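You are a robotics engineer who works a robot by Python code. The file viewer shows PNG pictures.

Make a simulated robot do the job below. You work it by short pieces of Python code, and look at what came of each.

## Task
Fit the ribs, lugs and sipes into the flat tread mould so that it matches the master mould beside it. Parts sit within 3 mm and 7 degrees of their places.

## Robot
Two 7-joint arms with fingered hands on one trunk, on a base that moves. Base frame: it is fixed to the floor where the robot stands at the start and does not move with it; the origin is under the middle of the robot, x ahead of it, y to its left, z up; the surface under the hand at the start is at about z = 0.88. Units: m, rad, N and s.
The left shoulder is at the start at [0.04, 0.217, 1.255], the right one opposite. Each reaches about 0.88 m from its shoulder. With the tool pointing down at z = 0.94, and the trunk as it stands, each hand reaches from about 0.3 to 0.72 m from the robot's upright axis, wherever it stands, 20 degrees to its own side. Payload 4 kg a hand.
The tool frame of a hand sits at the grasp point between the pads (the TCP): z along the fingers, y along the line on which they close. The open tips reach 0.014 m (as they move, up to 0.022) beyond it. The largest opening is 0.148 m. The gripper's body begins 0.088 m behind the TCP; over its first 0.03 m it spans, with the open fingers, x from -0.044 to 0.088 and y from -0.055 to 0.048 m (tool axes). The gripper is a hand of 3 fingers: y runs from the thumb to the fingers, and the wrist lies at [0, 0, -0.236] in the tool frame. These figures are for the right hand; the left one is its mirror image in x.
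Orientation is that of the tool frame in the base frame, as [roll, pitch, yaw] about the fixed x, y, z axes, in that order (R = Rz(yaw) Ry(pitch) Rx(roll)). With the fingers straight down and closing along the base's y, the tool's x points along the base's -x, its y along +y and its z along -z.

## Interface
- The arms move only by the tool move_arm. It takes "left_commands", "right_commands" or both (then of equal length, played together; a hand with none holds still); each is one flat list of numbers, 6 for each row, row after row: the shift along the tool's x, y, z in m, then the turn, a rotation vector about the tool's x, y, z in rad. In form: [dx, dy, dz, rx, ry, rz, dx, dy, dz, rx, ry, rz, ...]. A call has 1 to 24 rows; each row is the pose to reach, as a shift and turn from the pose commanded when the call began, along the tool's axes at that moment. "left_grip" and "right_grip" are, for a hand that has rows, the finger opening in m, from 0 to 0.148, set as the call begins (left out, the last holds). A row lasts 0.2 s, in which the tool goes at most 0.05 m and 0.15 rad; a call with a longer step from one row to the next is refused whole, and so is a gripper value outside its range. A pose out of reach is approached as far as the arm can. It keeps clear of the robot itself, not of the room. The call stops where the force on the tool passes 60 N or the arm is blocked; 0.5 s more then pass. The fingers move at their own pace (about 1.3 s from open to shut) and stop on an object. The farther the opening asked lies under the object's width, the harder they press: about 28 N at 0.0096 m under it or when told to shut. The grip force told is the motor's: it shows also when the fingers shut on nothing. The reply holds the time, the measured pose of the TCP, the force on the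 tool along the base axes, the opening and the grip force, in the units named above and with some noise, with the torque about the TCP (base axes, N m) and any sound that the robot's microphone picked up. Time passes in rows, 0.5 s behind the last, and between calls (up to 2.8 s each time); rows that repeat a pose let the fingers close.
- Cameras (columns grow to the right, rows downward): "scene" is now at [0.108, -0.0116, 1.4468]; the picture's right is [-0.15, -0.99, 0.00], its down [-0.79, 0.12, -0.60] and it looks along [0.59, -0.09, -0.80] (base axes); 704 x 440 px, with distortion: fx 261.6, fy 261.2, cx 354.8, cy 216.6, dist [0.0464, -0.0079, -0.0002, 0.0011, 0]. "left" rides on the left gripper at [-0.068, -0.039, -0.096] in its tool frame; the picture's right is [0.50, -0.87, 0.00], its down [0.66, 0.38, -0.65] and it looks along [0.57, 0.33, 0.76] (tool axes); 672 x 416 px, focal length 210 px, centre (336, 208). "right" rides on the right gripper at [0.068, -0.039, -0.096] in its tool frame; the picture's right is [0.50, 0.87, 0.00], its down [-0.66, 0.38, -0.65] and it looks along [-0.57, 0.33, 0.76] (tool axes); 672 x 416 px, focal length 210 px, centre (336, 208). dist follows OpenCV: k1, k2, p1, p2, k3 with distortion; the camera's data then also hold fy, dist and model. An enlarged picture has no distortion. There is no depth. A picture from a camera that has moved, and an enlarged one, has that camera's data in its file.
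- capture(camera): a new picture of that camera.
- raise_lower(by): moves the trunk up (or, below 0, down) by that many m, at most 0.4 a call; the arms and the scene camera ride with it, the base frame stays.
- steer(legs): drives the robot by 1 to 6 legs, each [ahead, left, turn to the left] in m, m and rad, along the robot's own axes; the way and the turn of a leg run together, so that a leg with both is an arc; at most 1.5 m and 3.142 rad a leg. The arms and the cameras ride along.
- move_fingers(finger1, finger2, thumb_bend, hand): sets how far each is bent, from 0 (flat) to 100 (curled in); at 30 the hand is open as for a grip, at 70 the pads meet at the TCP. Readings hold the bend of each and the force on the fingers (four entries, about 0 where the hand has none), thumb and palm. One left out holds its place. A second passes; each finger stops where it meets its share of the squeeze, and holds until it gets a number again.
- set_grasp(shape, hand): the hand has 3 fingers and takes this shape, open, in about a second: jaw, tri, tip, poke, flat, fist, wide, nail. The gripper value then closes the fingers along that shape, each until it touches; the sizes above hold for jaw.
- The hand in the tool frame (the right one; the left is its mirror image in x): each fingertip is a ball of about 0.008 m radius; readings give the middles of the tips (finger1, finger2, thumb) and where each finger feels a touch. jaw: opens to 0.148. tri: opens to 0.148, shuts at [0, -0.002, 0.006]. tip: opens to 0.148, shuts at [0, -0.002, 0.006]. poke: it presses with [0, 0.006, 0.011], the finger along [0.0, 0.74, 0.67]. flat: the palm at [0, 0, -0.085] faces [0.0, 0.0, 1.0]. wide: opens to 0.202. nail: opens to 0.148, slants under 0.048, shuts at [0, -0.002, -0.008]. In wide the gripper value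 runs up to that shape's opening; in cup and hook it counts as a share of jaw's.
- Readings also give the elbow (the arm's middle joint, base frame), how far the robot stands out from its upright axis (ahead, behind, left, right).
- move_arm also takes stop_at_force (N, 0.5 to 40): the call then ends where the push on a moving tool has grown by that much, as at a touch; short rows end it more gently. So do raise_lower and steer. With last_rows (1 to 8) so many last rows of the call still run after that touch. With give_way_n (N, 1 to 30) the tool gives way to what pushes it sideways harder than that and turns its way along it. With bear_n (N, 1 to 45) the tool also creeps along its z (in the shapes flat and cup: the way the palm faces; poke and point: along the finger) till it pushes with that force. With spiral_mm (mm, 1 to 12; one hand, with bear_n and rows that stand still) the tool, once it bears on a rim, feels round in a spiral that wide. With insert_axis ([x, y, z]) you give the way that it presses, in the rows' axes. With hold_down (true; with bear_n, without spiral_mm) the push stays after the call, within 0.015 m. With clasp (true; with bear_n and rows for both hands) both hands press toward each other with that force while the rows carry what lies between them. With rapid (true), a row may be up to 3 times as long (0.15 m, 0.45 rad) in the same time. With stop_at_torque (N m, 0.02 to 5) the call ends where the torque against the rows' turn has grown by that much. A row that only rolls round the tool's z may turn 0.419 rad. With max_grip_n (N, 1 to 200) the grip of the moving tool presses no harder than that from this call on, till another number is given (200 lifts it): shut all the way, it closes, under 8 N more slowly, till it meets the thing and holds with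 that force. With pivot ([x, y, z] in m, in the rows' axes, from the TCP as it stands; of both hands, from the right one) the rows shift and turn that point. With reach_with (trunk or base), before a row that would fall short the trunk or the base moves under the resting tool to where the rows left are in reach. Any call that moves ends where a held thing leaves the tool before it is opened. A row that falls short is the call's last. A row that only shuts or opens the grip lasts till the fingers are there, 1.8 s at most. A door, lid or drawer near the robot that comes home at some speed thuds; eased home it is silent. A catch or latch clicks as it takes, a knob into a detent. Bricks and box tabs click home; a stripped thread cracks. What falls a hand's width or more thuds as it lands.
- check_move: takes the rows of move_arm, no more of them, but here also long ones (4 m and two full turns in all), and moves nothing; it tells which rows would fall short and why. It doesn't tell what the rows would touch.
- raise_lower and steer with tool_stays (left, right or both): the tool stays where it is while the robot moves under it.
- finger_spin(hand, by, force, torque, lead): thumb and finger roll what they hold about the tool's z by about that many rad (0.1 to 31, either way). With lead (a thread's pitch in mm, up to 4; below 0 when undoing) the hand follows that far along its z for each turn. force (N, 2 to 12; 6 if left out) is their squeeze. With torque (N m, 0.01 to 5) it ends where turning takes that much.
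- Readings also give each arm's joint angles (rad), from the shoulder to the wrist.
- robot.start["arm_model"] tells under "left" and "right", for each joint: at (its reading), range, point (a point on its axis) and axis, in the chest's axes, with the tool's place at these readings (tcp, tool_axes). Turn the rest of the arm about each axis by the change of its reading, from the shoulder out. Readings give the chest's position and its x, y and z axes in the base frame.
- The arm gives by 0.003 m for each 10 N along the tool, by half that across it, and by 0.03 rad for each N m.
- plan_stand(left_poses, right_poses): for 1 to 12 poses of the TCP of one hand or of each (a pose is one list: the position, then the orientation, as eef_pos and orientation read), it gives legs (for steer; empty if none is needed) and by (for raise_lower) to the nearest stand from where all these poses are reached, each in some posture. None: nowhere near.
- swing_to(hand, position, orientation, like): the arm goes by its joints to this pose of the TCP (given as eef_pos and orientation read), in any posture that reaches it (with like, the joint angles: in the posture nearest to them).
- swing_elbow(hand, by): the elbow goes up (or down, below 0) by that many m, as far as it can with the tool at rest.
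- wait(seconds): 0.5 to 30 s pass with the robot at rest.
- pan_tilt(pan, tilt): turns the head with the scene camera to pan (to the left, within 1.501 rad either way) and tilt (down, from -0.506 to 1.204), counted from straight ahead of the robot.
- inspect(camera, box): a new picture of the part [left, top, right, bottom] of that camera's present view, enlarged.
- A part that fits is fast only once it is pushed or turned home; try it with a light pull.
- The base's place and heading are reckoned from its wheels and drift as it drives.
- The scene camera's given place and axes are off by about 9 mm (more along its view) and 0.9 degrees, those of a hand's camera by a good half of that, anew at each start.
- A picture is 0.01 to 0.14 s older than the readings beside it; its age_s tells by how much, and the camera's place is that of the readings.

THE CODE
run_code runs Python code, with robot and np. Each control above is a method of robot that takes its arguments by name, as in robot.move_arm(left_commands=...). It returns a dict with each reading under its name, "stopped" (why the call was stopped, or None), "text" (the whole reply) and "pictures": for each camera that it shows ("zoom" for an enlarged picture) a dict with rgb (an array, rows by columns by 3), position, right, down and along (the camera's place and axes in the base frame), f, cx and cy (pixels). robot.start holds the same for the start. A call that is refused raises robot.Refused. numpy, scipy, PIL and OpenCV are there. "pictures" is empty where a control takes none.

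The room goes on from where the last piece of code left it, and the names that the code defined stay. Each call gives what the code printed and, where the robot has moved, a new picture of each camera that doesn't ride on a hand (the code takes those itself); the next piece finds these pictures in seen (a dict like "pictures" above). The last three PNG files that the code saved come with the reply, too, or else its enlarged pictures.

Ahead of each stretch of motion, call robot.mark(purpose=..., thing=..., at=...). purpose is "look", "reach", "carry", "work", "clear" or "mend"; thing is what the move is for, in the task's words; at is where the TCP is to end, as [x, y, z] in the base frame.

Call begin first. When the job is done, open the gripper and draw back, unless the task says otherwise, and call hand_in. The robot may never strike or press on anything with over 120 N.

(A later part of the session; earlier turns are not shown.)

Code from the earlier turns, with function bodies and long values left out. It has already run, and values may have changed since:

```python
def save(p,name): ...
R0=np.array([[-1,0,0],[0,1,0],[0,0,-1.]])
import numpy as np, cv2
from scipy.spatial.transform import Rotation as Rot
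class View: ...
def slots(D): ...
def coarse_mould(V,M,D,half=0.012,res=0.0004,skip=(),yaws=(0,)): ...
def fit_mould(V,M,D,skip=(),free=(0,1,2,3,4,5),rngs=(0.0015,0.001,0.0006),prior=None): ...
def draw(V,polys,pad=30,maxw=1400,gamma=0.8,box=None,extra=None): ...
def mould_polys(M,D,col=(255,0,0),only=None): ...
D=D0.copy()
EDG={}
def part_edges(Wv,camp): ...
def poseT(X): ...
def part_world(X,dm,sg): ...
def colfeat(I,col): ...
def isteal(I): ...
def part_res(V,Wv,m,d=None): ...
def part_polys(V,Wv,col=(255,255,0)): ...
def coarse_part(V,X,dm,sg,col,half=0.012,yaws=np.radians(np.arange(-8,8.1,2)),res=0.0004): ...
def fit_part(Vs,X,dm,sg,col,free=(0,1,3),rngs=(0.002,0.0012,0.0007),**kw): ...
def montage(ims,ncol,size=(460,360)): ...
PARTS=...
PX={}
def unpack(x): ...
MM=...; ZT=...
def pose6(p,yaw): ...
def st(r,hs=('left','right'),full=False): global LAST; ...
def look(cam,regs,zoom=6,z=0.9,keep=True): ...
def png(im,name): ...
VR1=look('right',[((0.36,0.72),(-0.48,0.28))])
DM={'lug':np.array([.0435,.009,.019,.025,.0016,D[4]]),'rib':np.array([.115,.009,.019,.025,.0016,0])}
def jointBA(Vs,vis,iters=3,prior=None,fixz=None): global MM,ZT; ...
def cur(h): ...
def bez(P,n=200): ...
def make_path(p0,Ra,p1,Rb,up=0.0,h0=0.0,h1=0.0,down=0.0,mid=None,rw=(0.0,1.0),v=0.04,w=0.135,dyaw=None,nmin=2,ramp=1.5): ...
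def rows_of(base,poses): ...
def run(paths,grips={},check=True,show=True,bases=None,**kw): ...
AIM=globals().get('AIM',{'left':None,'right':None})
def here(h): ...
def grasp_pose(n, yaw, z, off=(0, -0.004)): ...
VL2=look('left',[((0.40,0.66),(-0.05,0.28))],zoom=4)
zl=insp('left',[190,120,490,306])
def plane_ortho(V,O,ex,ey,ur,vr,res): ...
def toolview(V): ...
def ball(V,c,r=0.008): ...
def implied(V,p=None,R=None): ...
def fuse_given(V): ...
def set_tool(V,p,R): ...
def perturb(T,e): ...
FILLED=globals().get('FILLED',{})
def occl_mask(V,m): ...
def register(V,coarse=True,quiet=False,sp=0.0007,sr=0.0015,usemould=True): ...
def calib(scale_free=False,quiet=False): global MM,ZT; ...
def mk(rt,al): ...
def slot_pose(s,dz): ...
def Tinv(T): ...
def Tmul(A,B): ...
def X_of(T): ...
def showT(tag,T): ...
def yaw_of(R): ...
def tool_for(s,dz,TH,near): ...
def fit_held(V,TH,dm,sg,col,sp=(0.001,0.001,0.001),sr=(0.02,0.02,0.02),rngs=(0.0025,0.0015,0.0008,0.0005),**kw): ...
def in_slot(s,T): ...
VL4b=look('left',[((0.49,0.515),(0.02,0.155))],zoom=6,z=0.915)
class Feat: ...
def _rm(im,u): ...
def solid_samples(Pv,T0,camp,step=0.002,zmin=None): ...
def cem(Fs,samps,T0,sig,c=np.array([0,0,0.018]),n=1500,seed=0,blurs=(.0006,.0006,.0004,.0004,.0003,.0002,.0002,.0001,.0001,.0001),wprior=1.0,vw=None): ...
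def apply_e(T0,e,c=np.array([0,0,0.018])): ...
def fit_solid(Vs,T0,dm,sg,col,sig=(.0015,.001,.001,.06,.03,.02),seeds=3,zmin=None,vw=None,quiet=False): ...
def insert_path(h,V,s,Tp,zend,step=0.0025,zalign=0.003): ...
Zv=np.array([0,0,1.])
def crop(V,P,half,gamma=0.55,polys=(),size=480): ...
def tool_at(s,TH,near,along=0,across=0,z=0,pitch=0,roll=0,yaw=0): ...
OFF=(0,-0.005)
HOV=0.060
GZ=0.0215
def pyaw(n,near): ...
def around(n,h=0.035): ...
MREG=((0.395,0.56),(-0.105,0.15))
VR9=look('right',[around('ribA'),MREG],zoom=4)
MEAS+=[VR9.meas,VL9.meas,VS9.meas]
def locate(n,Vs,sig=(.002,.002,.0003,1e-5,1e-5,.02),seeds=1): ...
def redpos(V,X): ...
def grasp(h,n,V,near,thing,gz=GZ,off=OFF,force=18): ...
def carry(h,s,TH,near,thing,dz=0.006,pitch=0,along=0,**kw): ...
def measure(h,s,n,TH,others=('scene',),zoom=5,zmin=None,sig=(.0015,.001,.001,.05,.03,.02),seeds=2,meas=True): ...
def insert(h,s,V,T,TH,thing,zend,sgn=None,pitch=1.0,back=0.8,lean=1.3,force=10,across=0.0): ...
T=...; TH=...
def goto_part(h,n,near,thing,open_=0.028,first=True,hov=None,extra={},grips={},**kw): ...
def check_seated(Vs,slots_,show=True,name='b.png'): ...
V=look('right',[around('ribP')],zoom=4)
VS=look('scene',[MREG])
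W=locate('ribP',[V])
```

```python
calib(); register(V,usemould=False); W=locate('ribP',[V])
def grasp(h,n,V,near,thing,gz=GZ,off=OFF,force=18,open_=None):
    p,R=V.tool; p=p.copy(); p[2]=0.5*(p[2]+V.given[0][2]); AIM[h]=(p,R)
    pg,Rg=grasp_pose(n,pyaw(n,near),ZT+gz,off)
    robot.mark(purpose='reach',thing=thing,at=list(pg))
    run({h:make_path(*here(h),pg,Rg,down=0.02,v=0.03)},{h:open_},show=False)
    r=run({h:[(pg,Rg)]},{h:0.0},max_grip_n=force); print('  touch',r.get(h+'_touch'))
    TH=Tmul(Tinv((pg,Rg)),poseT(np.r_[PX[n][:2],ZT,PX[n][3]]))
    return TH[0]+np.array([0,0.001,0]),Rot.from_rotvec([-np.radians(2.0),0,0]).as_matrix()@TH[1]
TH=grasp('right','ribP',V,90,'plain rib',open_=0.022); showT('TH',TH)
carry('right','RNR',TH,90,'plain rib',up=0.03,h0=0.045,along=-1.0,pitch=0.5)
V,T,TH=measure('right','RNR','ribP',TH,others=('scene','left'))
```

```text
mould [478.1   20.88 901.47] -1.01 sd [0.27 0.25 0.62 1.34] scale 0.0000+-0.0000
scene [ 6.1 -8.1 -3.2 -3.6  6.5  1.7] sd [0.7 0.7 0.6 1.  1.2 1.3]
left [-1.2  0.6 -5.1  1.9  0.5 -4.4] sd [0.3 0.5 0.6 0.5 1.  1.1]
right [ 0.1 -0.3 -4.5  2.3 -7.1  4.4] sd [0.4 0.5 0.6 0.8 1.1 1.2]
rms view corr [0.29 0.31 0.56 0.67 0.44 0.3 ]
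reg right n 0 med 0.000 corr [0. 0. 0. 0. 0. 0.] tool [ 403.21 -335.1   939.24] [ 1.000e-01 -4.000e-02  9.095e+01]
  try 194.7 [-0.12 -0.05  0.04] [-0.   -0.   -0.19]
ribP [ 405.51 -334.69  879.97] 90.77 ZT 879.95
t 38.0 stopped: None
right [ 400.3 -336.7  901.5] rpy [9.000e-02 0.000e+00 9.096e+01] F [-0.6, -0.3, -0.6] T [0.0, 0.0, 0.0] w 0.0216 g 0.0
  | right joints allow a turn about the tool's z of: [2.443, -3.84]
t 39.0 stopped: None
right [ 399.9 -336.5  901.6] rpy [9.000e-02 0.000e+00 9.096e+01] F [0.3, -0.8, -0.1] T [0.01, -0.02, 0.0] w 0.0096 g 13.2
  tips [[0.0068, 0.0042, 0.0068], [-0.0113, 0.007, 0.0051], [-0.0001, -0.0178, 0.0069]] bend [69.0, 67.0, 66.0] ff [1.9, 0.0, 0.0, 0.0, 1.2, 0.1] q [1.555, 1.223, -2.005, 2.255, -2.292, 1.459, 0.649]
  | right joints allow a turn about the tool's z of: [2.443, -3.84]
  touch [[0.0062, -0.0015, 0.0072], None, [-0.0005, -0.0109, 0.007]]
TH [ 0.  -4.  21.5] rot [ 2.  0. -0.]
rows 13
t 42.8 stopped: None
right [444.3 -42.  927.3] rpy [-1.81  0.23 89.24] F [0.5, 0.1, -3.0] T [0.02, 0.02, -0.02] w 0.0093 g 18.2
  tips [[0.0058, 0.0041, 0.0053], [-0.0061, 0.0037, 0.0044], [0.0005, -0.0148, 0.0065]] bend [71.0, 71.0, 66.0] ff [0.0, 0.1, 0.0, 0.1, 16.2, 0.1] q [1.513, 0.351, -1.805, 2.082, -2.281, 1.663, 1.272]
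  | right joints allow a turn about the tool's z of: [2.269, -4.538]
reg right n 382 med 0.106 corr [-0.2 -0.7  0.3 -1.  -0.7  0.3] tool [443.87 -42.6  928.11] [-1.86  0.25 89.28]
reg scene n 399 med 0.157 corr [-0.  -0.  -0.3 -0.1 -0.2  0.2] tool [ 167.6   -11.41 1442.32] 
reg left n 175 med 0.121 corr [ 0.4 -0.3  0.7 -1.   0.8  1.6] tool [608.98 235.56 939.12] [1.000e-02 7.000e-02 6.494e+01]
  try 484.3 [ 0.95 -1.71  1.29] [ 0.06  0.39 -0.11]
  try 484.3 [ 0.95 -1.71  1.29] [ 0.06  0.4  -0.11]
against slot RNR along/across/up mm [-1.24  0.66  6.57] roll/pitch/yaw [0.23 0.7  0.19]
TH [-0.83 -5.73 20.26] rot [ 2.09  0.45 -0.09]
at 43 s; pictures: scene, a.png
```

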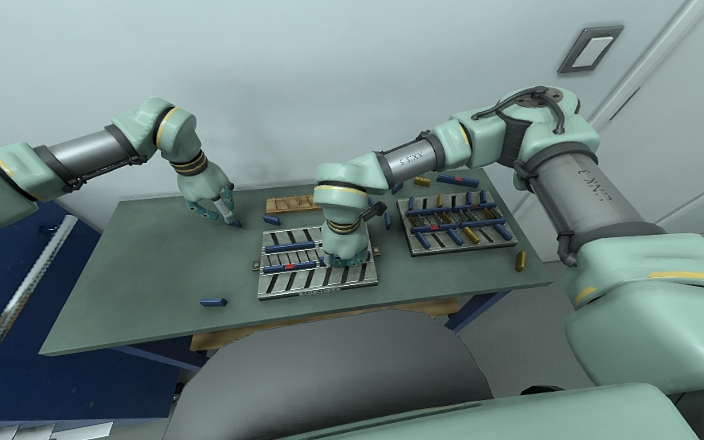

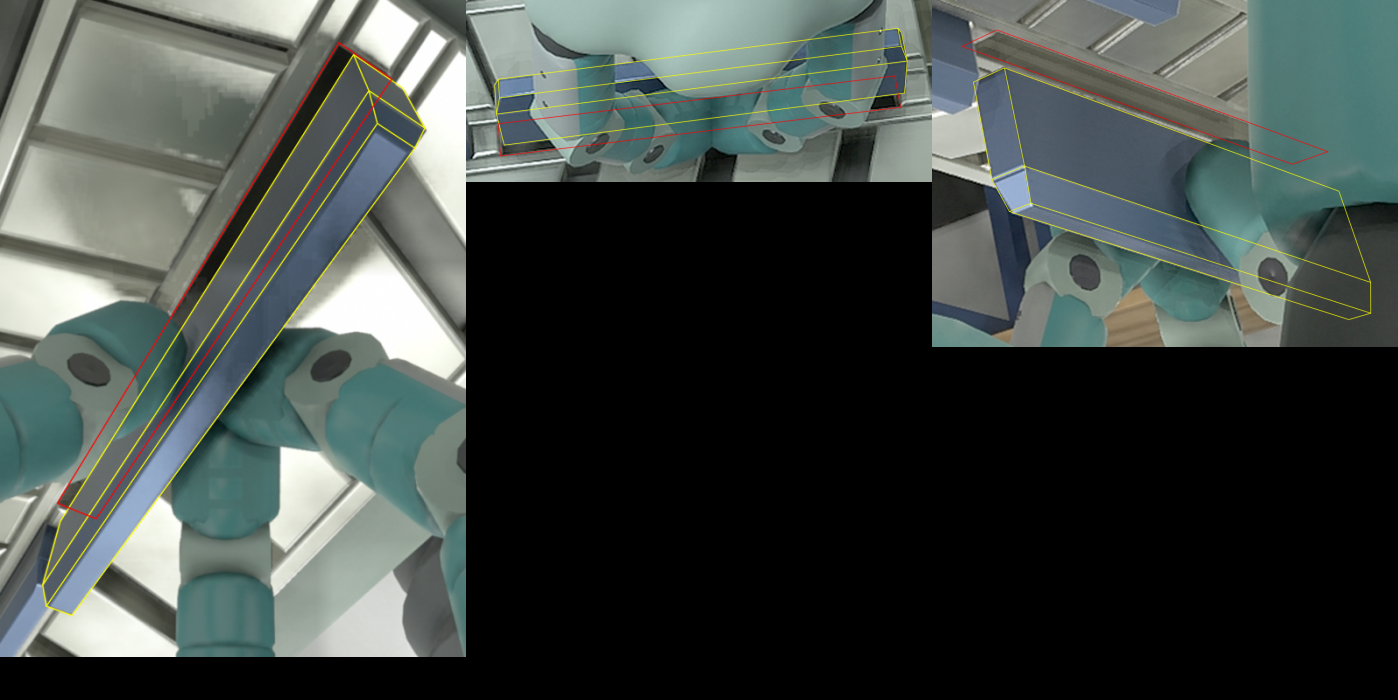

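```python
insert('right','RNR',V,T,TH,'plain rib',-5.3)
FILLED['RNR']='ribP'
V,T,TH=measure('right','RNR','ribP',TH,others=('scene','left'),zmin=0.006,seeds=1,sig=(.001,.001,.001,.03,.04,.01),meas=False)
```

```text
against slot RNR along/across/up mm [-1.24  0.66  6.57] roll/pitch/yaw [0.23 0.7  0.19]
t 44.5 stopped: None
right [446.4 -41.1 917.6] rpy [-2.1   0.   88.61] F [-0.5, -0.9, -1.9] T [-0.01, -0.01, 0.0] w 0.0092 g 18.3
  tips [[0.0058, 0.0041, 0.0053], [-0.0056, 0.0052, 0.0041], [0.0005, -0.0148, 0.0065]] bend [71.0, 71.0, 66.0] ff [0.0, 0.0, 0.1, 0.0, 16.2, 0.1] q [1.492, 0.347, -1.813, 2.07, -2.306, 1.651, 1.286]
  | right joints allow a turn about the tool's z of: [2.269, -4.712]
  touch [None, None, [-0.0003, -0.0099, 0.0059]]
reg right n 361 med 0.109 corr [-0.4 -0.2  0.2 -0.8 -1.1  0.5] tool [445.13 -41.19 918.18] [-2.140e+00  2.000e-02  8.872e+01]
reg scene n 381 med 0.180 corr [ 0.   0.1 -0.4 -0.2 -0.2  0.3] tool [ 167.61  -11.64 1442.23] 
reg left n 140 med 0.122 corr [ 0.5 -0.2  0.8 -1.4  1.3  1.4] tool [609.16 235.54 939.22] [3.000e-02 1.000e-01 6.493e+01]
  try 328.4 [0.12 0.37 0.11] [ 0.17 -0.09  0.21]
against slot RNR along/across/up mm [ 0.31 -0.3  -3.13] roll/pitch/yaw [ 0.02  0.53 -0.15]
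TH [-0.93 -5.36 20.06] rot [2.16 0.5  0.13]
at 45 s; pictures: scene, a.png
```

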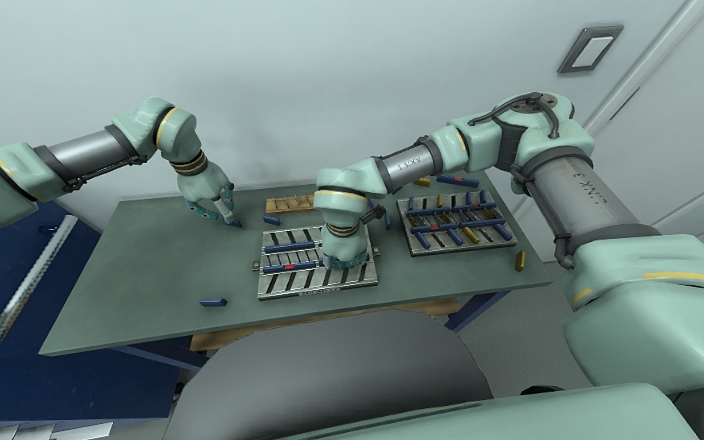

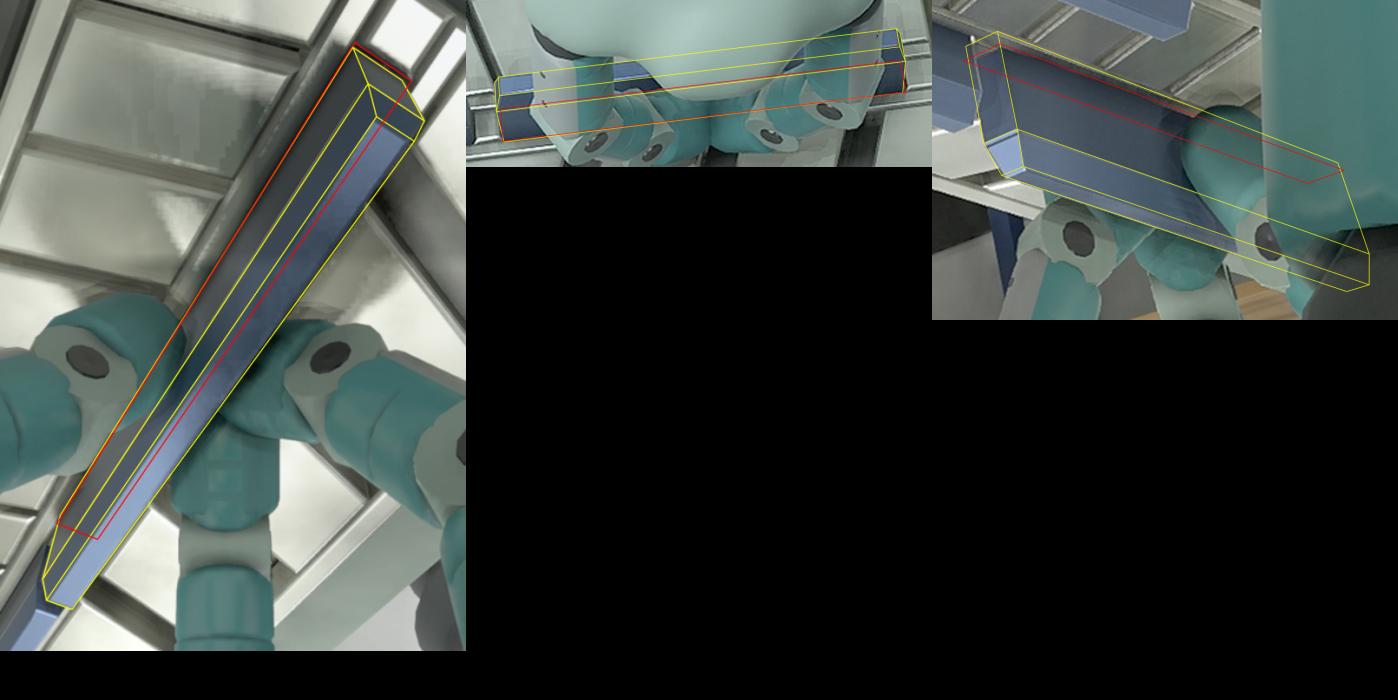

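```python
def deeper(h,dz,thing,force=8):
    pA,RA=here(h); n=max(1,int(np.ceil(dz/0.003))); path=[(pA-Zv*dz*(k+1)/n,RA) for k in range(n)]
    robot.mark(purpose='carry',thing=thing,at=list(path[-1][0])); return run({h:path},stop_at_force=force,show=False)
deeper('right',0.002,'plain rib')
goto_part('right','ribB',68,'rib with the red mark',open_=0.026)
V=look('right',[around('ribB')],zoom=4); register(V,usemould=False)
VS=look('scene',[MREG]); register(VS); check_seated([VS],['RNR'])
W=locate('ribB',[V]); png(draw(V,part_polys(V,W),pad=60,gamma=0.7,maxw=900),'a.png'); print(redpos(V,PX['ribB']))
save(V.raw,'c.png')
```

```text
t 45.1 stopped: None
right [445.2 -41.  914.9] rpy [-2.27 -0.17 88.73] F [-0.8, -2.0, 3.2] T [-0.04, -0.01, -0.01] w 0.0093 g 18.4
  | right joints allow a turn about the tool's z of: [2.269, -4.712]
rows 15
t 50.6 stopped: None
right [ 661.7 -405.1  942.5] rpy [-0.15  0.29 68.1 ] F [-0.1, 0.0, 0.3] T [0.01, 0.0, 0.02] w 0.0265 g 0.0
  tips [[0.0184, 0.0099, 0.0057], [-0.0178, 0.0096, 0.0064], [0.0001, -0.0201, 0.0057]] bend [63.0, 63.0, 62.0] ff [0.0, 0.0, 0.1, 0.1, 0.0, 0.0] q [1.562, 0.752, -1.831, 1.031, -1.918, 1.597, 0.175]
  | right joints allow a turn about the tool's z of: [2.967, -3.142]
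reg right n 0 med 0.000 corr [0. 0. 0. 0. 0. 0.] tool [ 661.22 -405.07  942.94] [-0.1   0.31 68.12]
reg scene n 630 med 0.140 corr [-0.  -0.1  0.1 -0.   0.1  0.3] tool [ 167.7   -13.08 1442.7 ] 
against slot RNR along/across/up mm [ 0.22  1.61 -8.56] roll/pitch/yaw [2.55 0.02 0.06]
  try 196.8 [-0.81  0.63 -0.04] [ 0.    0.   -0.28]
ribB [ 666.7  -405.84  879.89] 67.62 ZT 879.95
(np.float64(-8.400000000000254), np.float64(9.399999999999638))
at 51 s; pictures: scene, b.png, a.png, c.png
```

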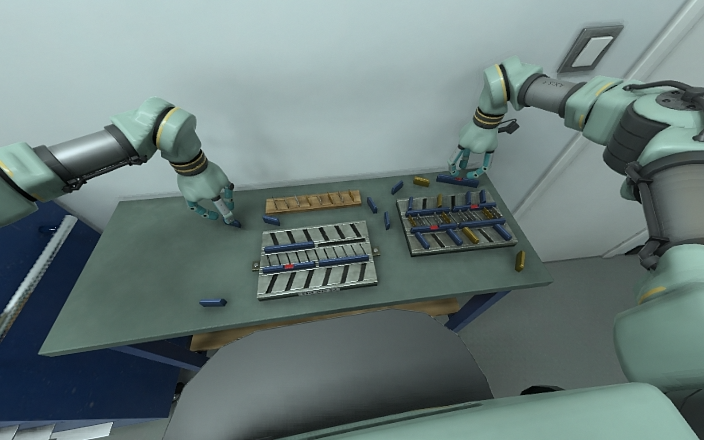

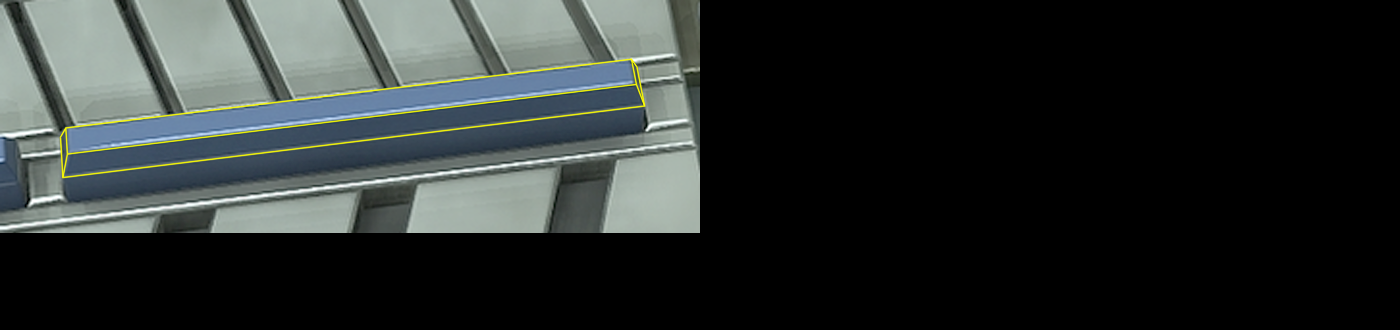

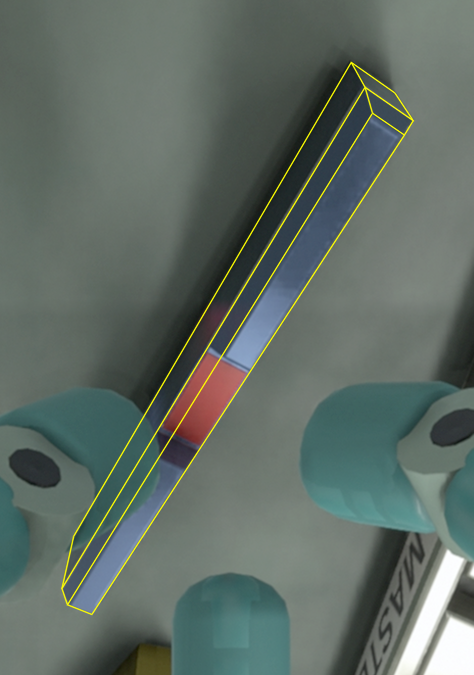

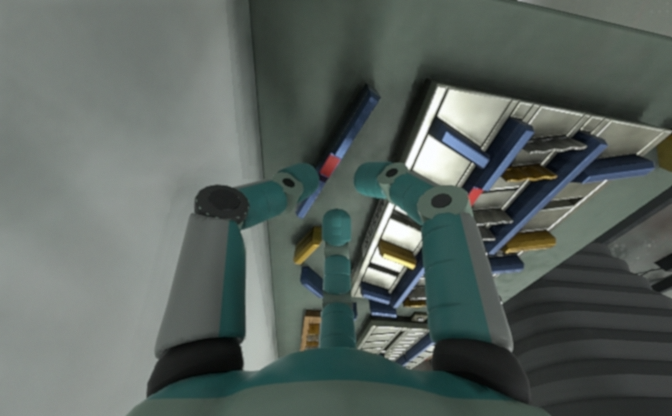

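```python
TH=grasp('right','ribB',V,68,'rib with the red mark',gz=0.022)
TH=(TH[0]+np.array([0,-0.0008,-0.0007]),TH[1])
carry('right','RFR',TH,90,'rib with the red mark',up=0.035,h0=0.05,h1=0.05,along=-1.0,pitch=0.5)
V,T,TH=measure('right','RFR','ribB',TH,others=('scene','left'))
```

```text
t 52.6 stopped: None
right [ 662.6 -401.9  900.6] rpy [-3.000e-02 -4.000e-01  6.724e+01] F [-0.7, 0.1, 0.9] T [0.02, 0.04, 0.02] w 0.0265 g 0.0
  | right joints allow a turn about the tool's z of: [2.967, -3.142]
t 53.8 stopped: None
right [ 662.2 -401.4  900.4] rpy [ 0.09 -0.4  67.24] F [1.0, 0.1, 0.1] T [0.0, -0.03, 0.01] w 0.0076 g 18.4
  tips [[0.008, 0.0056, 0.0053], [-0.0056, 0.0054, 0.0063], [0.0009, -0.0162, 0.0067]] bend [69.0, 70.0, 66.0] ff [2.8, 4.1, 0.0, 0.0, 5.3, 0.1] q [1.473, 0.726, -1.803, 0.976, -1.904, 1.517, 0.199]
  | right joints allow a turn about the tool's z of: [2.967, -3.142]
  touch [[0.0068, 0.0013, 0.0063], [-0.0036, 0.0013, 0.0055], [-0.0006, -0.0099, 0.0064]]
rows 15
t 57.9 stopped: None
right [502.5 -37.6 925. ] rpy [-1.87  0.34 88.27] F [0.0, -0.1, -2.4] T [0.03, -0.01, 0.0] w 0.0083 g 18.0
  tips [[0.0054, 0.0055, 0.0036], [-0.0032, 0.0046, 0.0049], [-0.0005, -0.0149, 0.0061]] bend [71.0, 71.0, 66.0] ff [0.0, 0.1, 0.0, 0.0, 16.9, 0.1] q [1.543, 0.33, -1.805, 1.869, -2.19, 1.616, 1.11]
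  | right joints allow a turn about the tool's z of: [2.443, -4.189]
reg right n 225 med 0.128 corr [ 0.  -0.9  0.8  0.2 -0.2  0.2] tool [502.06 -38.47 927.32] [-1.87  0.33 88.31]
reg scene n 496 med 0.206 corr [ 0.   0.1 -0.3 -0.  -0.2 -0.2] tool [ 167.84  -11.24 1437.98] 
reg left n 145 med 0.138 corr [ 0.4 -0.1  0.2 -0.4  0.8  1.3] tool [609.4  236.13 939.57] [2.000e-02 4.000e-02 6.492e+01]
  try 419.6 [-2.1  -0.43  1.51] [ 0.69 -0.32  1.12]
  try 419.5 [-2.1  -0.43  1.51] [ 0.7  -0.32  1.12]
against slot RFR along/across/up mm [ 0.96 -4.62  6.46] roll/pitch/yaw [0.35 0.36 0.28]
TH [ 2.   -5.07 19.58] rot [2.21 0.01 0.96]
at 58 s; pictures: scene, a.png
```

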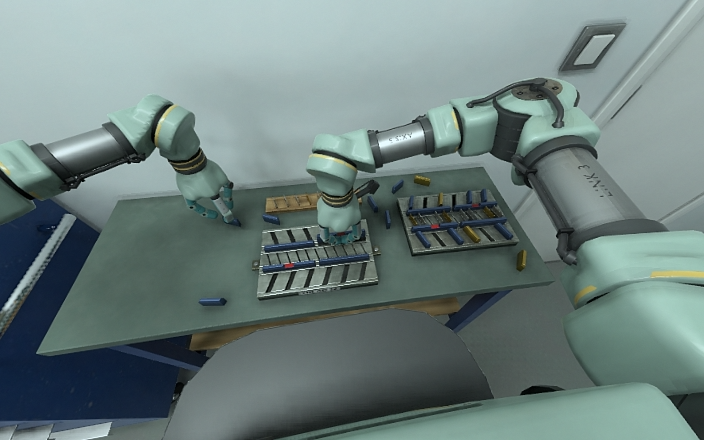

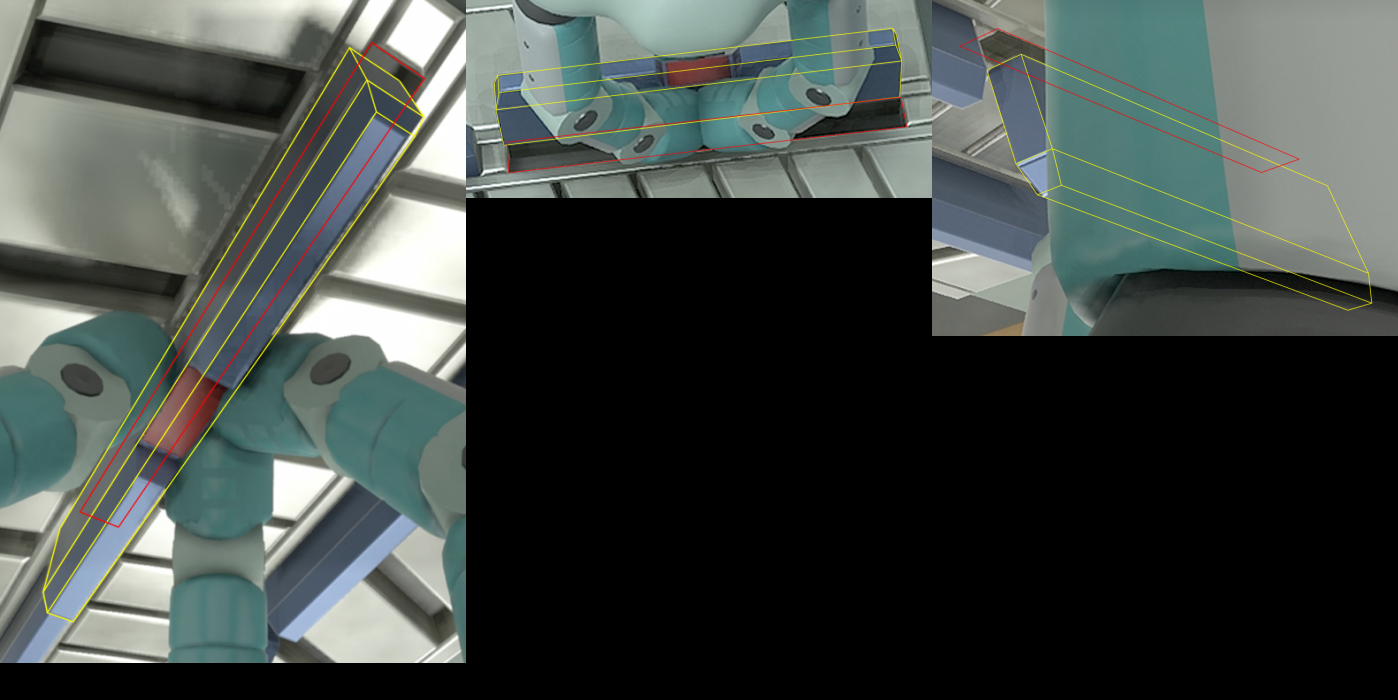

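```python
def align(h,s,V,T,TH,thing,z=2.5,sgn=1,pitch=1.0,back=0.8):
    q,rv=in_slot(s,T); q=q*1e3; near=yaw_of(V.tool[1]); AIM[h]=V.tool; seq=[]
    for ul,u in ((0.7,0.1),(1,0.45),(1,1)):
        seq.append(dict(along=q[0]*(1-ul)-sgn*back*ul,across=q[1]*(1-ul),z=q[2]+(z-q[2])*u,pitch=rv[1]*(1-ul)+sgn*pitch*ul,roll=rv[0]*(1-ul),yaw=rv[2]*(1-ul)))
    path=[tool_at(s,TH,near,**k) for k in seq]
    robot.mark(purpose='carry',thing=thing,at=list(path[-1][0])); return run({h:path},show=False)
align('right','RFR',V,T,TH,'rib with the red mark',sgn=-1)
V,T,TH=measure('right','RFR','ribB',TH,others=('scene',),seeds=1,sig=(.0007,.0007,.0007,.02,.02,.01))
```

```text
against slot RFR along/across/up mm [ 0.96 -4.62  6.46] roll/pitch/yaw [0.35 0.36 0.28]
t 58.8 stopped: None
right [497.  -39.9 923.7] rpy [-2.33 -0.86 88.21] F [0.1, 0.5, -1.5] T [-0.03, -0.01, 0.0] w 0.0083 g 17.9
  | right joints allow a turn about the tool's z of: [2.269, -4.363]
reg right n 248 med 0.125 corr [ 0.1 -0.3 -0.4 -0.4 -0.6  1.5] tool [497.26 -40.09 923.62] [-2.33 -0.8  88.31]
reg scene n 479 med 0.222 corr [-0.   0.1 -0.3  0.  -0.1 -0.3] tool [ 167.9   -11.24 1437.96] 
  try 346.6 [ 0.   -0.05 -0.67] [ 0.44 -0.47  0.06]
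against slot RFR along/across/up mm [-0.21  0.09  2.05] roll/pitch/yaw [ 0.33 -1.32  0.32]
TH [ 1.86 -4.94 20.3 ] rot [ 2.68 -0.54  0.99]
at 59 s; pictures: scene, a.png
```

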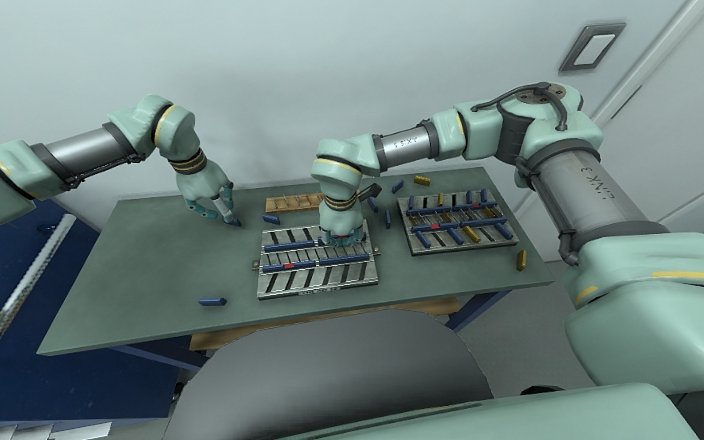

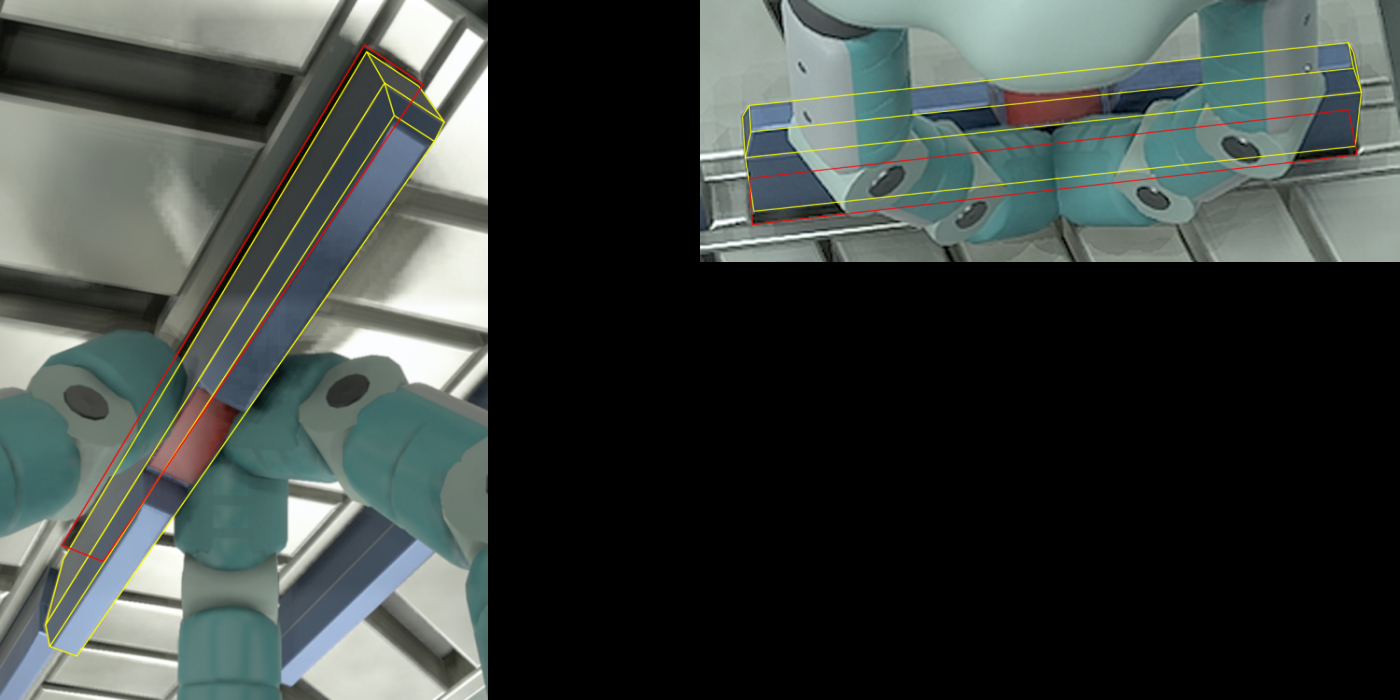

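```python
def insert(h,s,V,T,TH,thing,zend,sgn=None,pitch=1.0,back=0.8,lean=1.3,force=10,across=0.0,z1d=2.8):
    q,rv=in_slot(s,T); q=q*1e3; near=yaw_of(V.tool[1]); AIM[h]=V.tool
    if sgn is None: sgn=1 if q[0]<0 else -1
    half={'R':57.5,'F':21.7,'N':21.7,'S':16}[s[0]]; dl=half*np.tan(np.radians(pitch))
    seq=[]; ztop=min(dl+0.7,q[2]-0.5)
    n=max(1 if q[2]-ztop<2 else 2,int(np.ceil((q[2]-ztop)/2.5)))
    for k in range(1,n+1):
        u=k/n; ul=1-(1-u)**2
        seq.append(dict(along=q[0]*(1-ul)-sgn*back*ul,across=q[1]*(1-ul)+across*ul,z=q[2]+(ztop-q[2])*u,pitch=rv[1]*(1-ul)+sgn*pitch*ul,roll=rv[0]*(1-ul),yaw=rv[2]*(1-ul)))
    z1=dl-z1d
    for a,z,pt in ((-back,(ztop+z1)/2,1),(-back*0.7,z1,1),(lean,z1-0.5,0.8),(lean,z1-2.0,0.3),(lean*0.6,(z1-2+zend)/2,0),(lean*0.2,zend,0)):
        seq.append(dict(along=sgn*a,across=across,z=z,pitch=sgn*pitch*pt))
    path=[tool_at(s,TH,near,**k) for k in seq]
    robot.mark(purpose='carry',thing=thing,at=list(path[-1][0])); r=run({h:path},stop_at_force=force); print('  touch',r.get(h+'_touch')); return r
insert('right','RFR',V,T,TH,'rib with the red mark',-6.5,sgn=-1,back=0.5)
FILLED['RFR']='ribB'
V,T,TH=measure('right','RFR','ribB',TH,others=('scene',),zmin=0.006,seeds=1,sig=(.001,.001,.001,.03,.04,.01),meas=False)
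```

```text
against slot RFR along/across/up mm [-0.21  0.09  2.05] roll/pitch/yaw [ 0.33 -1.32  0.32]
t 60.5 stopped: None
right [496.2 -40.7 916. ] rpy [-2.73  0.23 87.87] F [-1.2, -1.1, 2.4] T [-0.05, -0.04, -0.01] w 0.0085 g 18.0
  tips [[0.0054, 0.0055, 0.0036], [-0.0032, 0.0046, 0.0049], [-0.0005, -0.0149, 0.0061]] bend [71.0, 71.0, 66.0] ff [0.0, 0.0, 0.0, 0.1, 22.0, 0.0] q [1.522, 0.333, -1.815, 1.89, -2.229, 1.604, 1.148]
  | right joints allow a turn about the tool's z of: [2.269, -4.363]
  touch [None, None, [0.0002, -0.0105, 0.0064]]
reg right n 227 med 0.131 corr [ 0.3  0.3 -0.1  0.1 -0.5  0.2] tool [497.31 -39.76 916.87] [-2.71  0.18 87.9 ]
reg scene n 457 med 0.206 corr [ 0.1  0.1 -0.2 -0.4 -0.2  0.3] tool [ 167.45  -11.16 1438.16] 
  try 260.4 [0.2  0.23 0.66] [2.2  0.28 0.04]
against slot RFR along/across/up mm [-0.15  0.95 -4.  ] roll/pitch/yaw [ 2.36 -0.12 -0.05]
TH [ 1.76 -3.96 19.62] rot [ 5.07 -0.3   1.03]
at 60 s; pictures: scene, a.png
```

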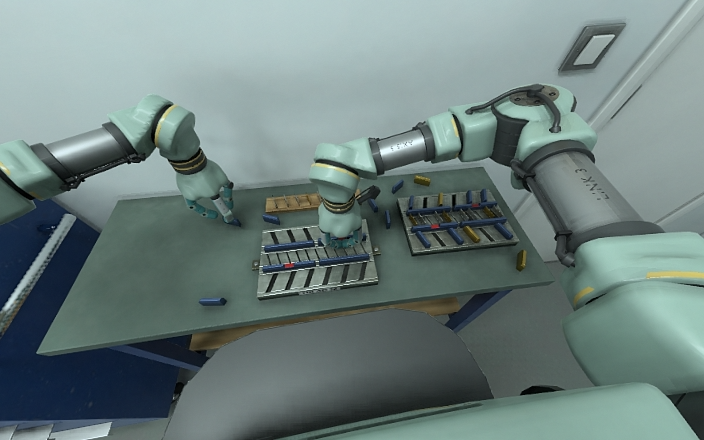

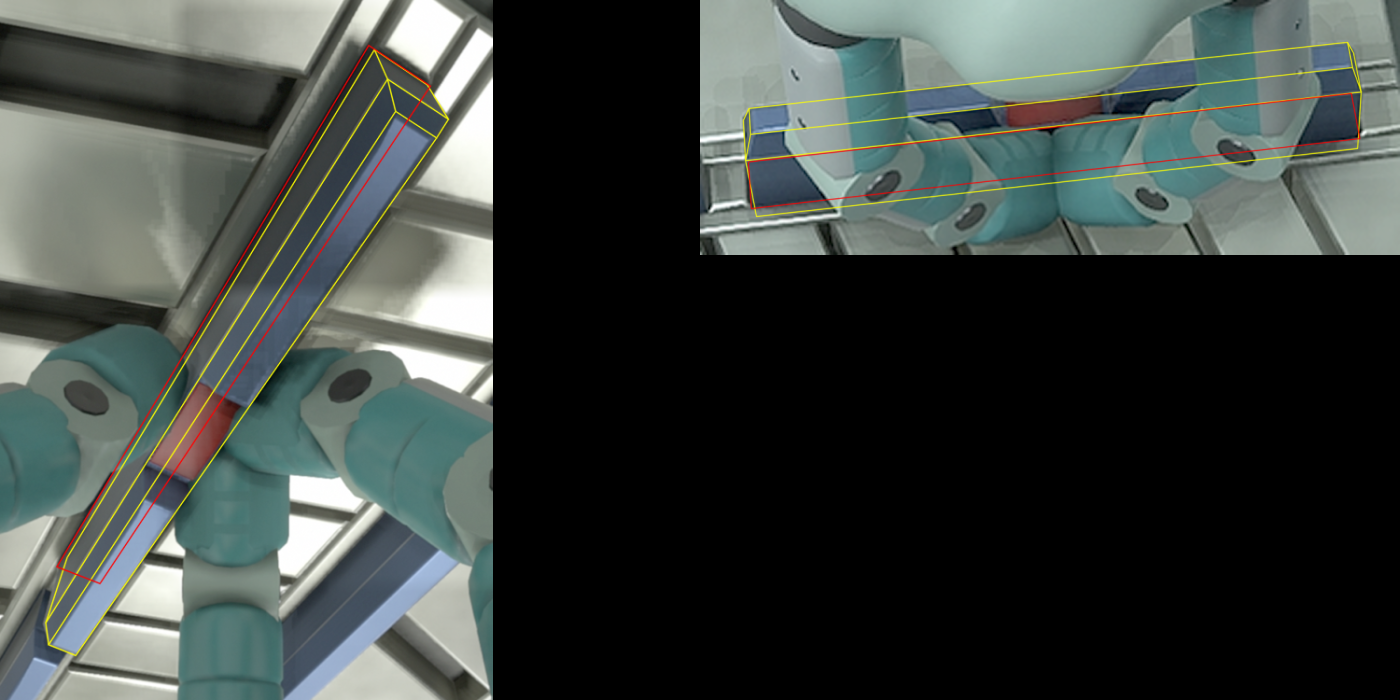

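```python
Vrib=V
Vf=toolview(View('left',[zl]))
tips=np.array(VL2.rd['left_fingertips'])
for k in (0,2):
    e=tips[k].copy(); e[2]=0; rr=np.linalg.norm(e); e/=rr
    n=np.cross(e,[0,0,1]); n*=np.sign(n@np.array([-0.068,-0.039,0]))
    for side in (0.007,0.009):
      for uv in ([(202,115),(91,178)] if k==0 else [(447,136),(594,176)]):
        o,d=Vf.ray(np.array(uv)+Vf.c-np.array([zl['cx'],zl['cy']])); t=(side-o@n)/(d@n); q=o+t*d; print(k,side,'axle r,z',round(q@e*1e3,1),round(q[2]*1e3,1))
# side view of the right hand's fingers from the left camera, and thumb profile
VLs=look('left',[((0.44,0.57),(-0.11,0.03))],z=0.93); register(VLs,usemould=False)
p,R=Vrib.tool; tips=np.array(LAST['right_fingertips'])
VSs=look('scene',[((0.42,0.64),(-0.48,-0.18))]); register(VSs,usemould=False)
Mm=coarse_mould(VSs,np.array([0.524,-0.334,0.906,np.pi-0.018,0,0]),D,half=0.008,skip=[s for s in slots(D) if s not in('F2','F5','N3','N5','S3','S6','S9')])
Mm,m,r=fit_mould(VSs,Mm,D,skip=[s for s in slots(D) if s not in('F2','F5','N3','N5','S3','S6','S9')],free=(0,1,2,3)); print(Mm,len(r),np.median(np.abs(r)))
png(draw(VSs,mould_polys(Mm,D),gamma=0.7),'b.png')
png(np.hstack([plane_ortho(toolview(VL4b),np.zeros(3),np.array([0,-1.,0]),np.array([0,0,1.]),(-0.01,0.08),(-0.06,0.03),0.00015),plane_ortho(VLs,p,-R[:,1],R[:,2],(-0.05,0.08),(-0.06,0.03),0.00015)]),'a.png')
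```

```text
0 0.007 axle r,z 38.6 -6.1
0 0.007 axle r,z 51.7 -37.6
0 0.009 axle r,z 38.7 -9.1
0 0.009 axle r,z 51.3 -39.6
2 0.007 axle r,z 33.8 -11.2
2 0.007 axle r,z 54.1 -38.6
2 0.009 axle r,z 34.0 -14.0
2 0.009 axle r,z 53.6 -40.6
reg left n 0 med 0.000 corr [0. 0. 0. 0. 0. 0.] tool [608.77 236.28 939.57] [-2.000e-02 -0.000e+00  6.484e+01]
reg scene n 0 med 0.000 corr [0. 0. 0. 0. 0. 0.] tool [ 167.4  -11.3 1438.4] 
[ 0.5296045  -0.33614615  0.90140515  3.11339158  0.          0.        ] 165 6.474881085808189e-05
at 60 s; pictures: b.png, a.png
```

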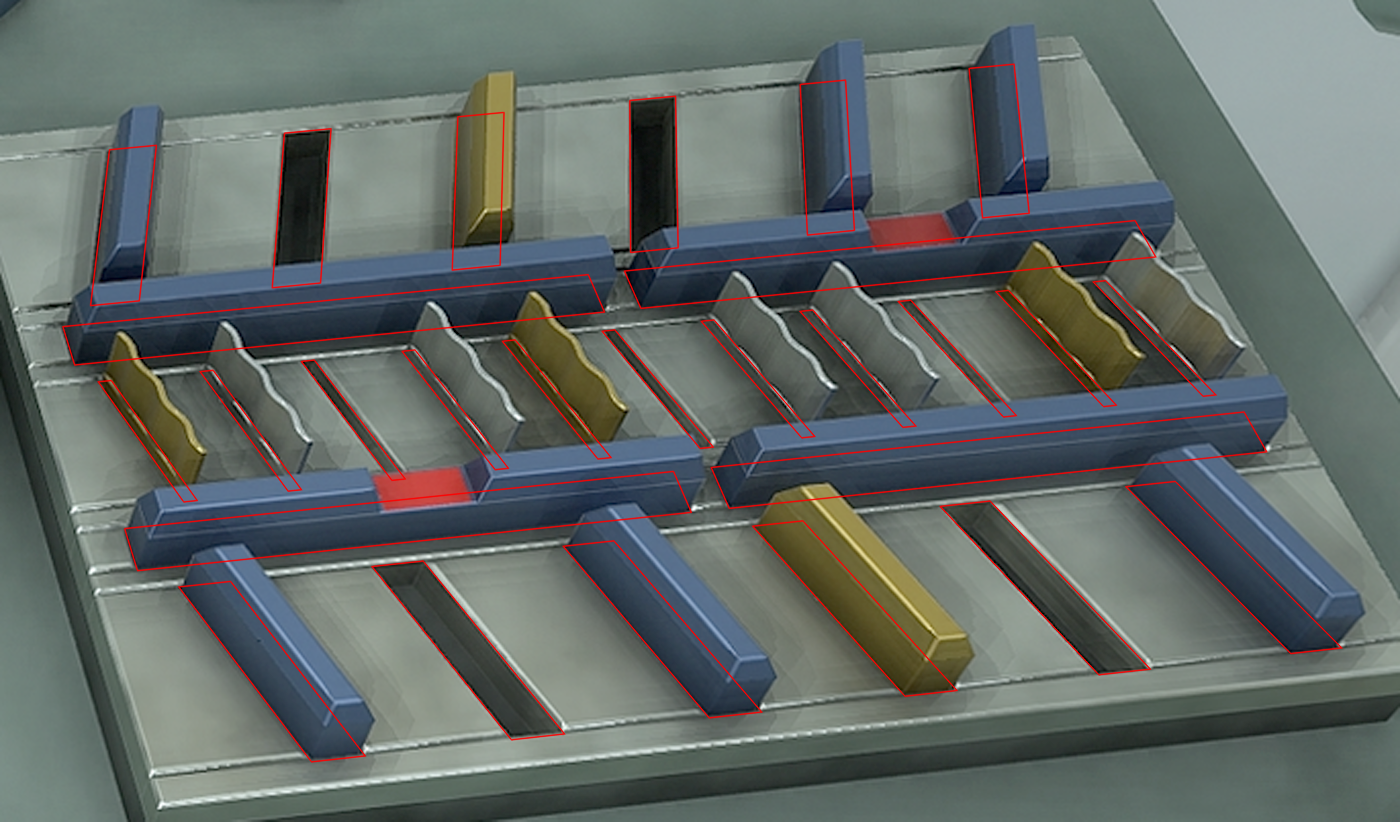

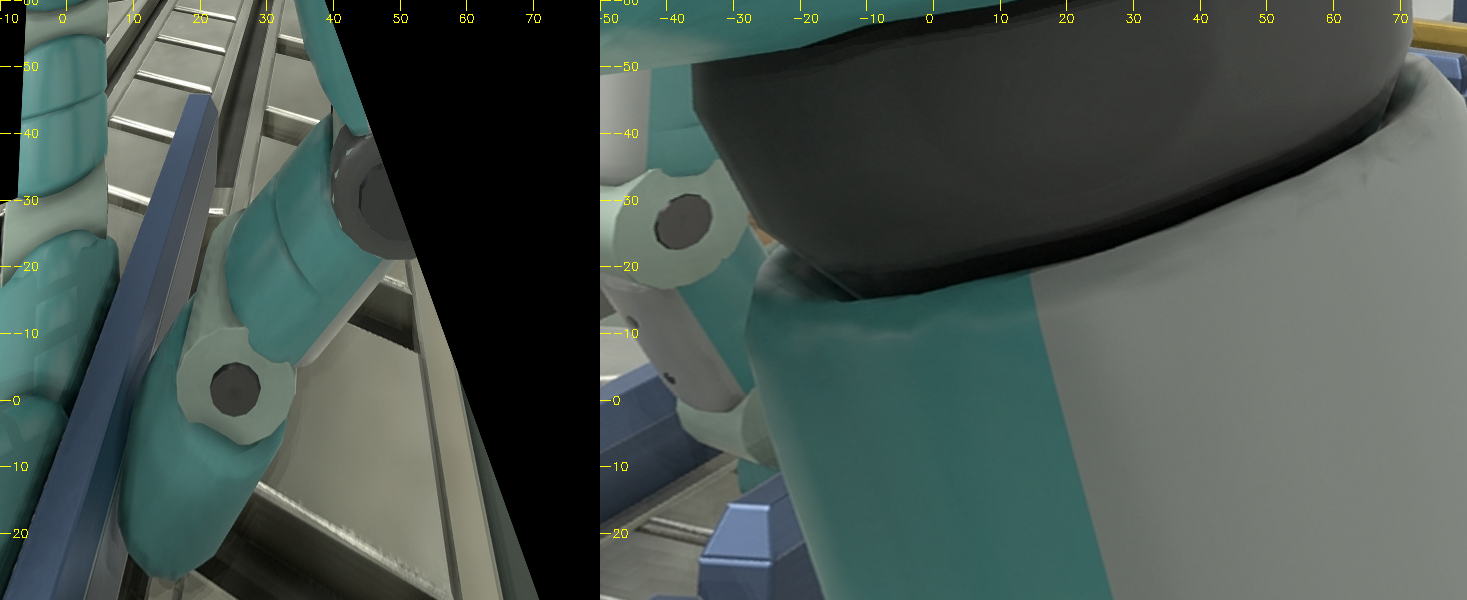

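```python
def finger_caps(rs,zs=(0.0057,0.0057,0.006)):
    caps=[]
    for k,(ang,r) in enumerate(zip((30,150,270),rs)):
        e=np.array([np.cos(np.radians(ang)),np.sin(np.radians(ang)),0]); mm=r*1e3
        a=np.radians(48+(23-mm)*.5 if k<2 else 30+(23-mm)*.55); t=e*r+Zv*zs[k]
        d=t+0.0212*(e*np.sin(a)-Zv*np.cos(a)); pp=e*((51.5-(23-mm)*.35) if k<2 else (54-(23-mm)*.4))*1e-3-Zv*0.0385
        caps+=[(k,t,d,0.0085),(k,d,pp,0.009)]
    return caps
def solid_pts(Wv,step=0.001):
    out=[]
    for (a,b) in EDG: out.append(np.linspace(Wv[a],Wv[b],max(2,int(np.linalg.norm(Wv[a]-Wv[b])/step))))
    return np.vstack(out)
def box_pts(c,yaw,lx,ly,z0,z1): return solid_pts(part_world([c[0],c[1],z0,yaw,0,0],[lx,ly,(z1-z0)*.7,z1-z0,0,0],0))
DM['sipe']=np.array([.0325,.002,.0105,.025,0,0])
def obstacles(placed,loose):
    O={}
    for s in placed:
        k={'R':'rib','S':'sipe'}.get(s[0],'lug'); O[s]=solid_pts(part_world(X_of(slot_pose(s,-0.0095)),DM[k],{'F':1,'N':-1}.get(s[0],0)))
    for n in loose: O[n]=solid_pts(part_world(np.r_[PX[n][:2],ZT,PX[n][3]],DM[PARTS[n][0]],PARTS[n][1]))
    O['mould']=box_pts(MM,MM[3],.17,.26,ZT,MM[2]); O['master']=box_pts(Mm,Mm[3],.17,.26,ZT,MM[2]); O['masterparts']=box_pts(Mm,Mm[3],.156,.24,ZT,MM[2]+.0155)
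    O['rack']=box_pts((0.654,0.017),-0.017,.05,.257,ZT,ZT+0.013); O['racksipes']=box_pts((0.654,0.017),-0.017,.032,.222,ZT,ZT+0.03)
    return O
def clear(T,rs,O,skip=()):
    res={}
    for nme,P in O.items():
        if nme in skip: continue
        Q=(P-T[0])@T[1]; Q=Q[np.linalg.norm(Q,axis=1)<0.1]
        if not len(Q): continue
        best=(9,None)
        for k,a,b,r in finger_caps(rs):
            t=np.clip((Q-a)@(b-a)/((b-a)@(b-a)),0,1); d=np.linalg.norm(Q-a-t[:,None]*(b-a),axis=1).min()-r
            if d<best[0]: best=(d,k)
        if best[0]<0.006: res[nme]=(round(float(best[0])*1e3,1),best[1])
    return res
ribs=['RFL','RFR','RNL','RNR']; loose=['n1','n2','f3','f4','n5','f6','gn','gf']
O=obstacles(ribs+['F1','F3','F4','F6','N1','N2','N4','N6'],loose)
for n in loose:
    for near in (0,180):
        y=pyaw(n,near); print(n,round(y),clear(grasp_pose(n,y,ZT+0.0225,OFF),(0.02,)*3,O,skip=(n,)))
for s in ('F3','F4','N2','N6'):
    for near in (0,180):
        for off in (0,0.005):
            sg=1 if s[0]=='F' else -1; dirn=1 if near==0 else -1
            THn=(np.array([off*sg*dirn,-0.005,0.0215]),R0.copy()); Tt_=tool_at(s,THn,near,z=-5.5)
            print(s,near,off,'hold',clear(Tt_,(.008,.008,.0148),O,skip=(s,'mould')),'open',clear(Tt_,(.019,)*3,O,skip=(s,'mould')))
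```

```text
n1 65 {}
n1 245 {}
n2 66 {'mould': (1.4, 0), 'rack': (5.0, 2), 'racksipes': (3.5, 2)}
n2 246 {'rack': (-1.0, 0)}
f3 82 {}
f3 262 {}
f4 15 {'rack': (0.9, 1), 'racksipes': (5.3, 1)}
f4 195 {'n5': (5.3, 1)}
n5 -5 {'f4': (-1.6, 1)}
n5 175 {}
f6 -53 {}
f6 127 {}
gn 63 {}
gn 243 {}
gf -34 {'master': (1.8, 1), 'masterparts': (-0.0, 1)}
gf 146 {}
F3 0 0 hold {'RFL': (-2.0, 0)} open {'RFL': (-7.4, 0)}
F3 0 0.005 hold {'RFL': (0.2, 0)} open {'RFL': (-4.3, 0)}
F3 180 0 hold {} open {'RFR': (1.9, 1), 'F4': (5.8, 1)}
F3 180 0.005 hold {} open {'RFR': (5.4, 1), 'F4': (5.8, 1)}
F4 0 0 hold {'RFR': (-2.1, 0)} open {'RFR': (-7.3, 0), 'F3': (5.8, 1)}
F4 0 0.005 hold {'RFR': (0.2, 0)} open {'RFR': (-4.3, 0)}
F4 180 0 hold {'RFR': (6.0, 1)} open {'RFR': (1.9, 1)}
F4 180 0.005 hold {} open {'RFR': (5.4, 1)}
N2 0 0 hold {'RNL': (-2.1, 1)} open {'RNL': (-7.3, 1), 'N1': (5.8, 0)}
N2 0 0.005 hold {'RNL': (0.2, 1)} open {'RNL': (-4.3, 1)}
N2 180 0 hold {'RNL': (6.0, 0)} open {'RNL': (1.9, 0)}
N2 180 0.005 hold {} open {'RNL': (5.4, 0)}
N6 0 0 hold {'RNR': (-2.0, 1)} open {'RNR': (-7.4, 1)}
N6 0 0.005 hold {'RNR': (0.2, 1)} open {'RNR': (-4.3, 1)}
N6 180 0 hold {} open {'RNR': (5.4, 0)}
N6 180 0.005 hold {} open {}
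at 60 s; pictures: none, as the robot has not moved
```

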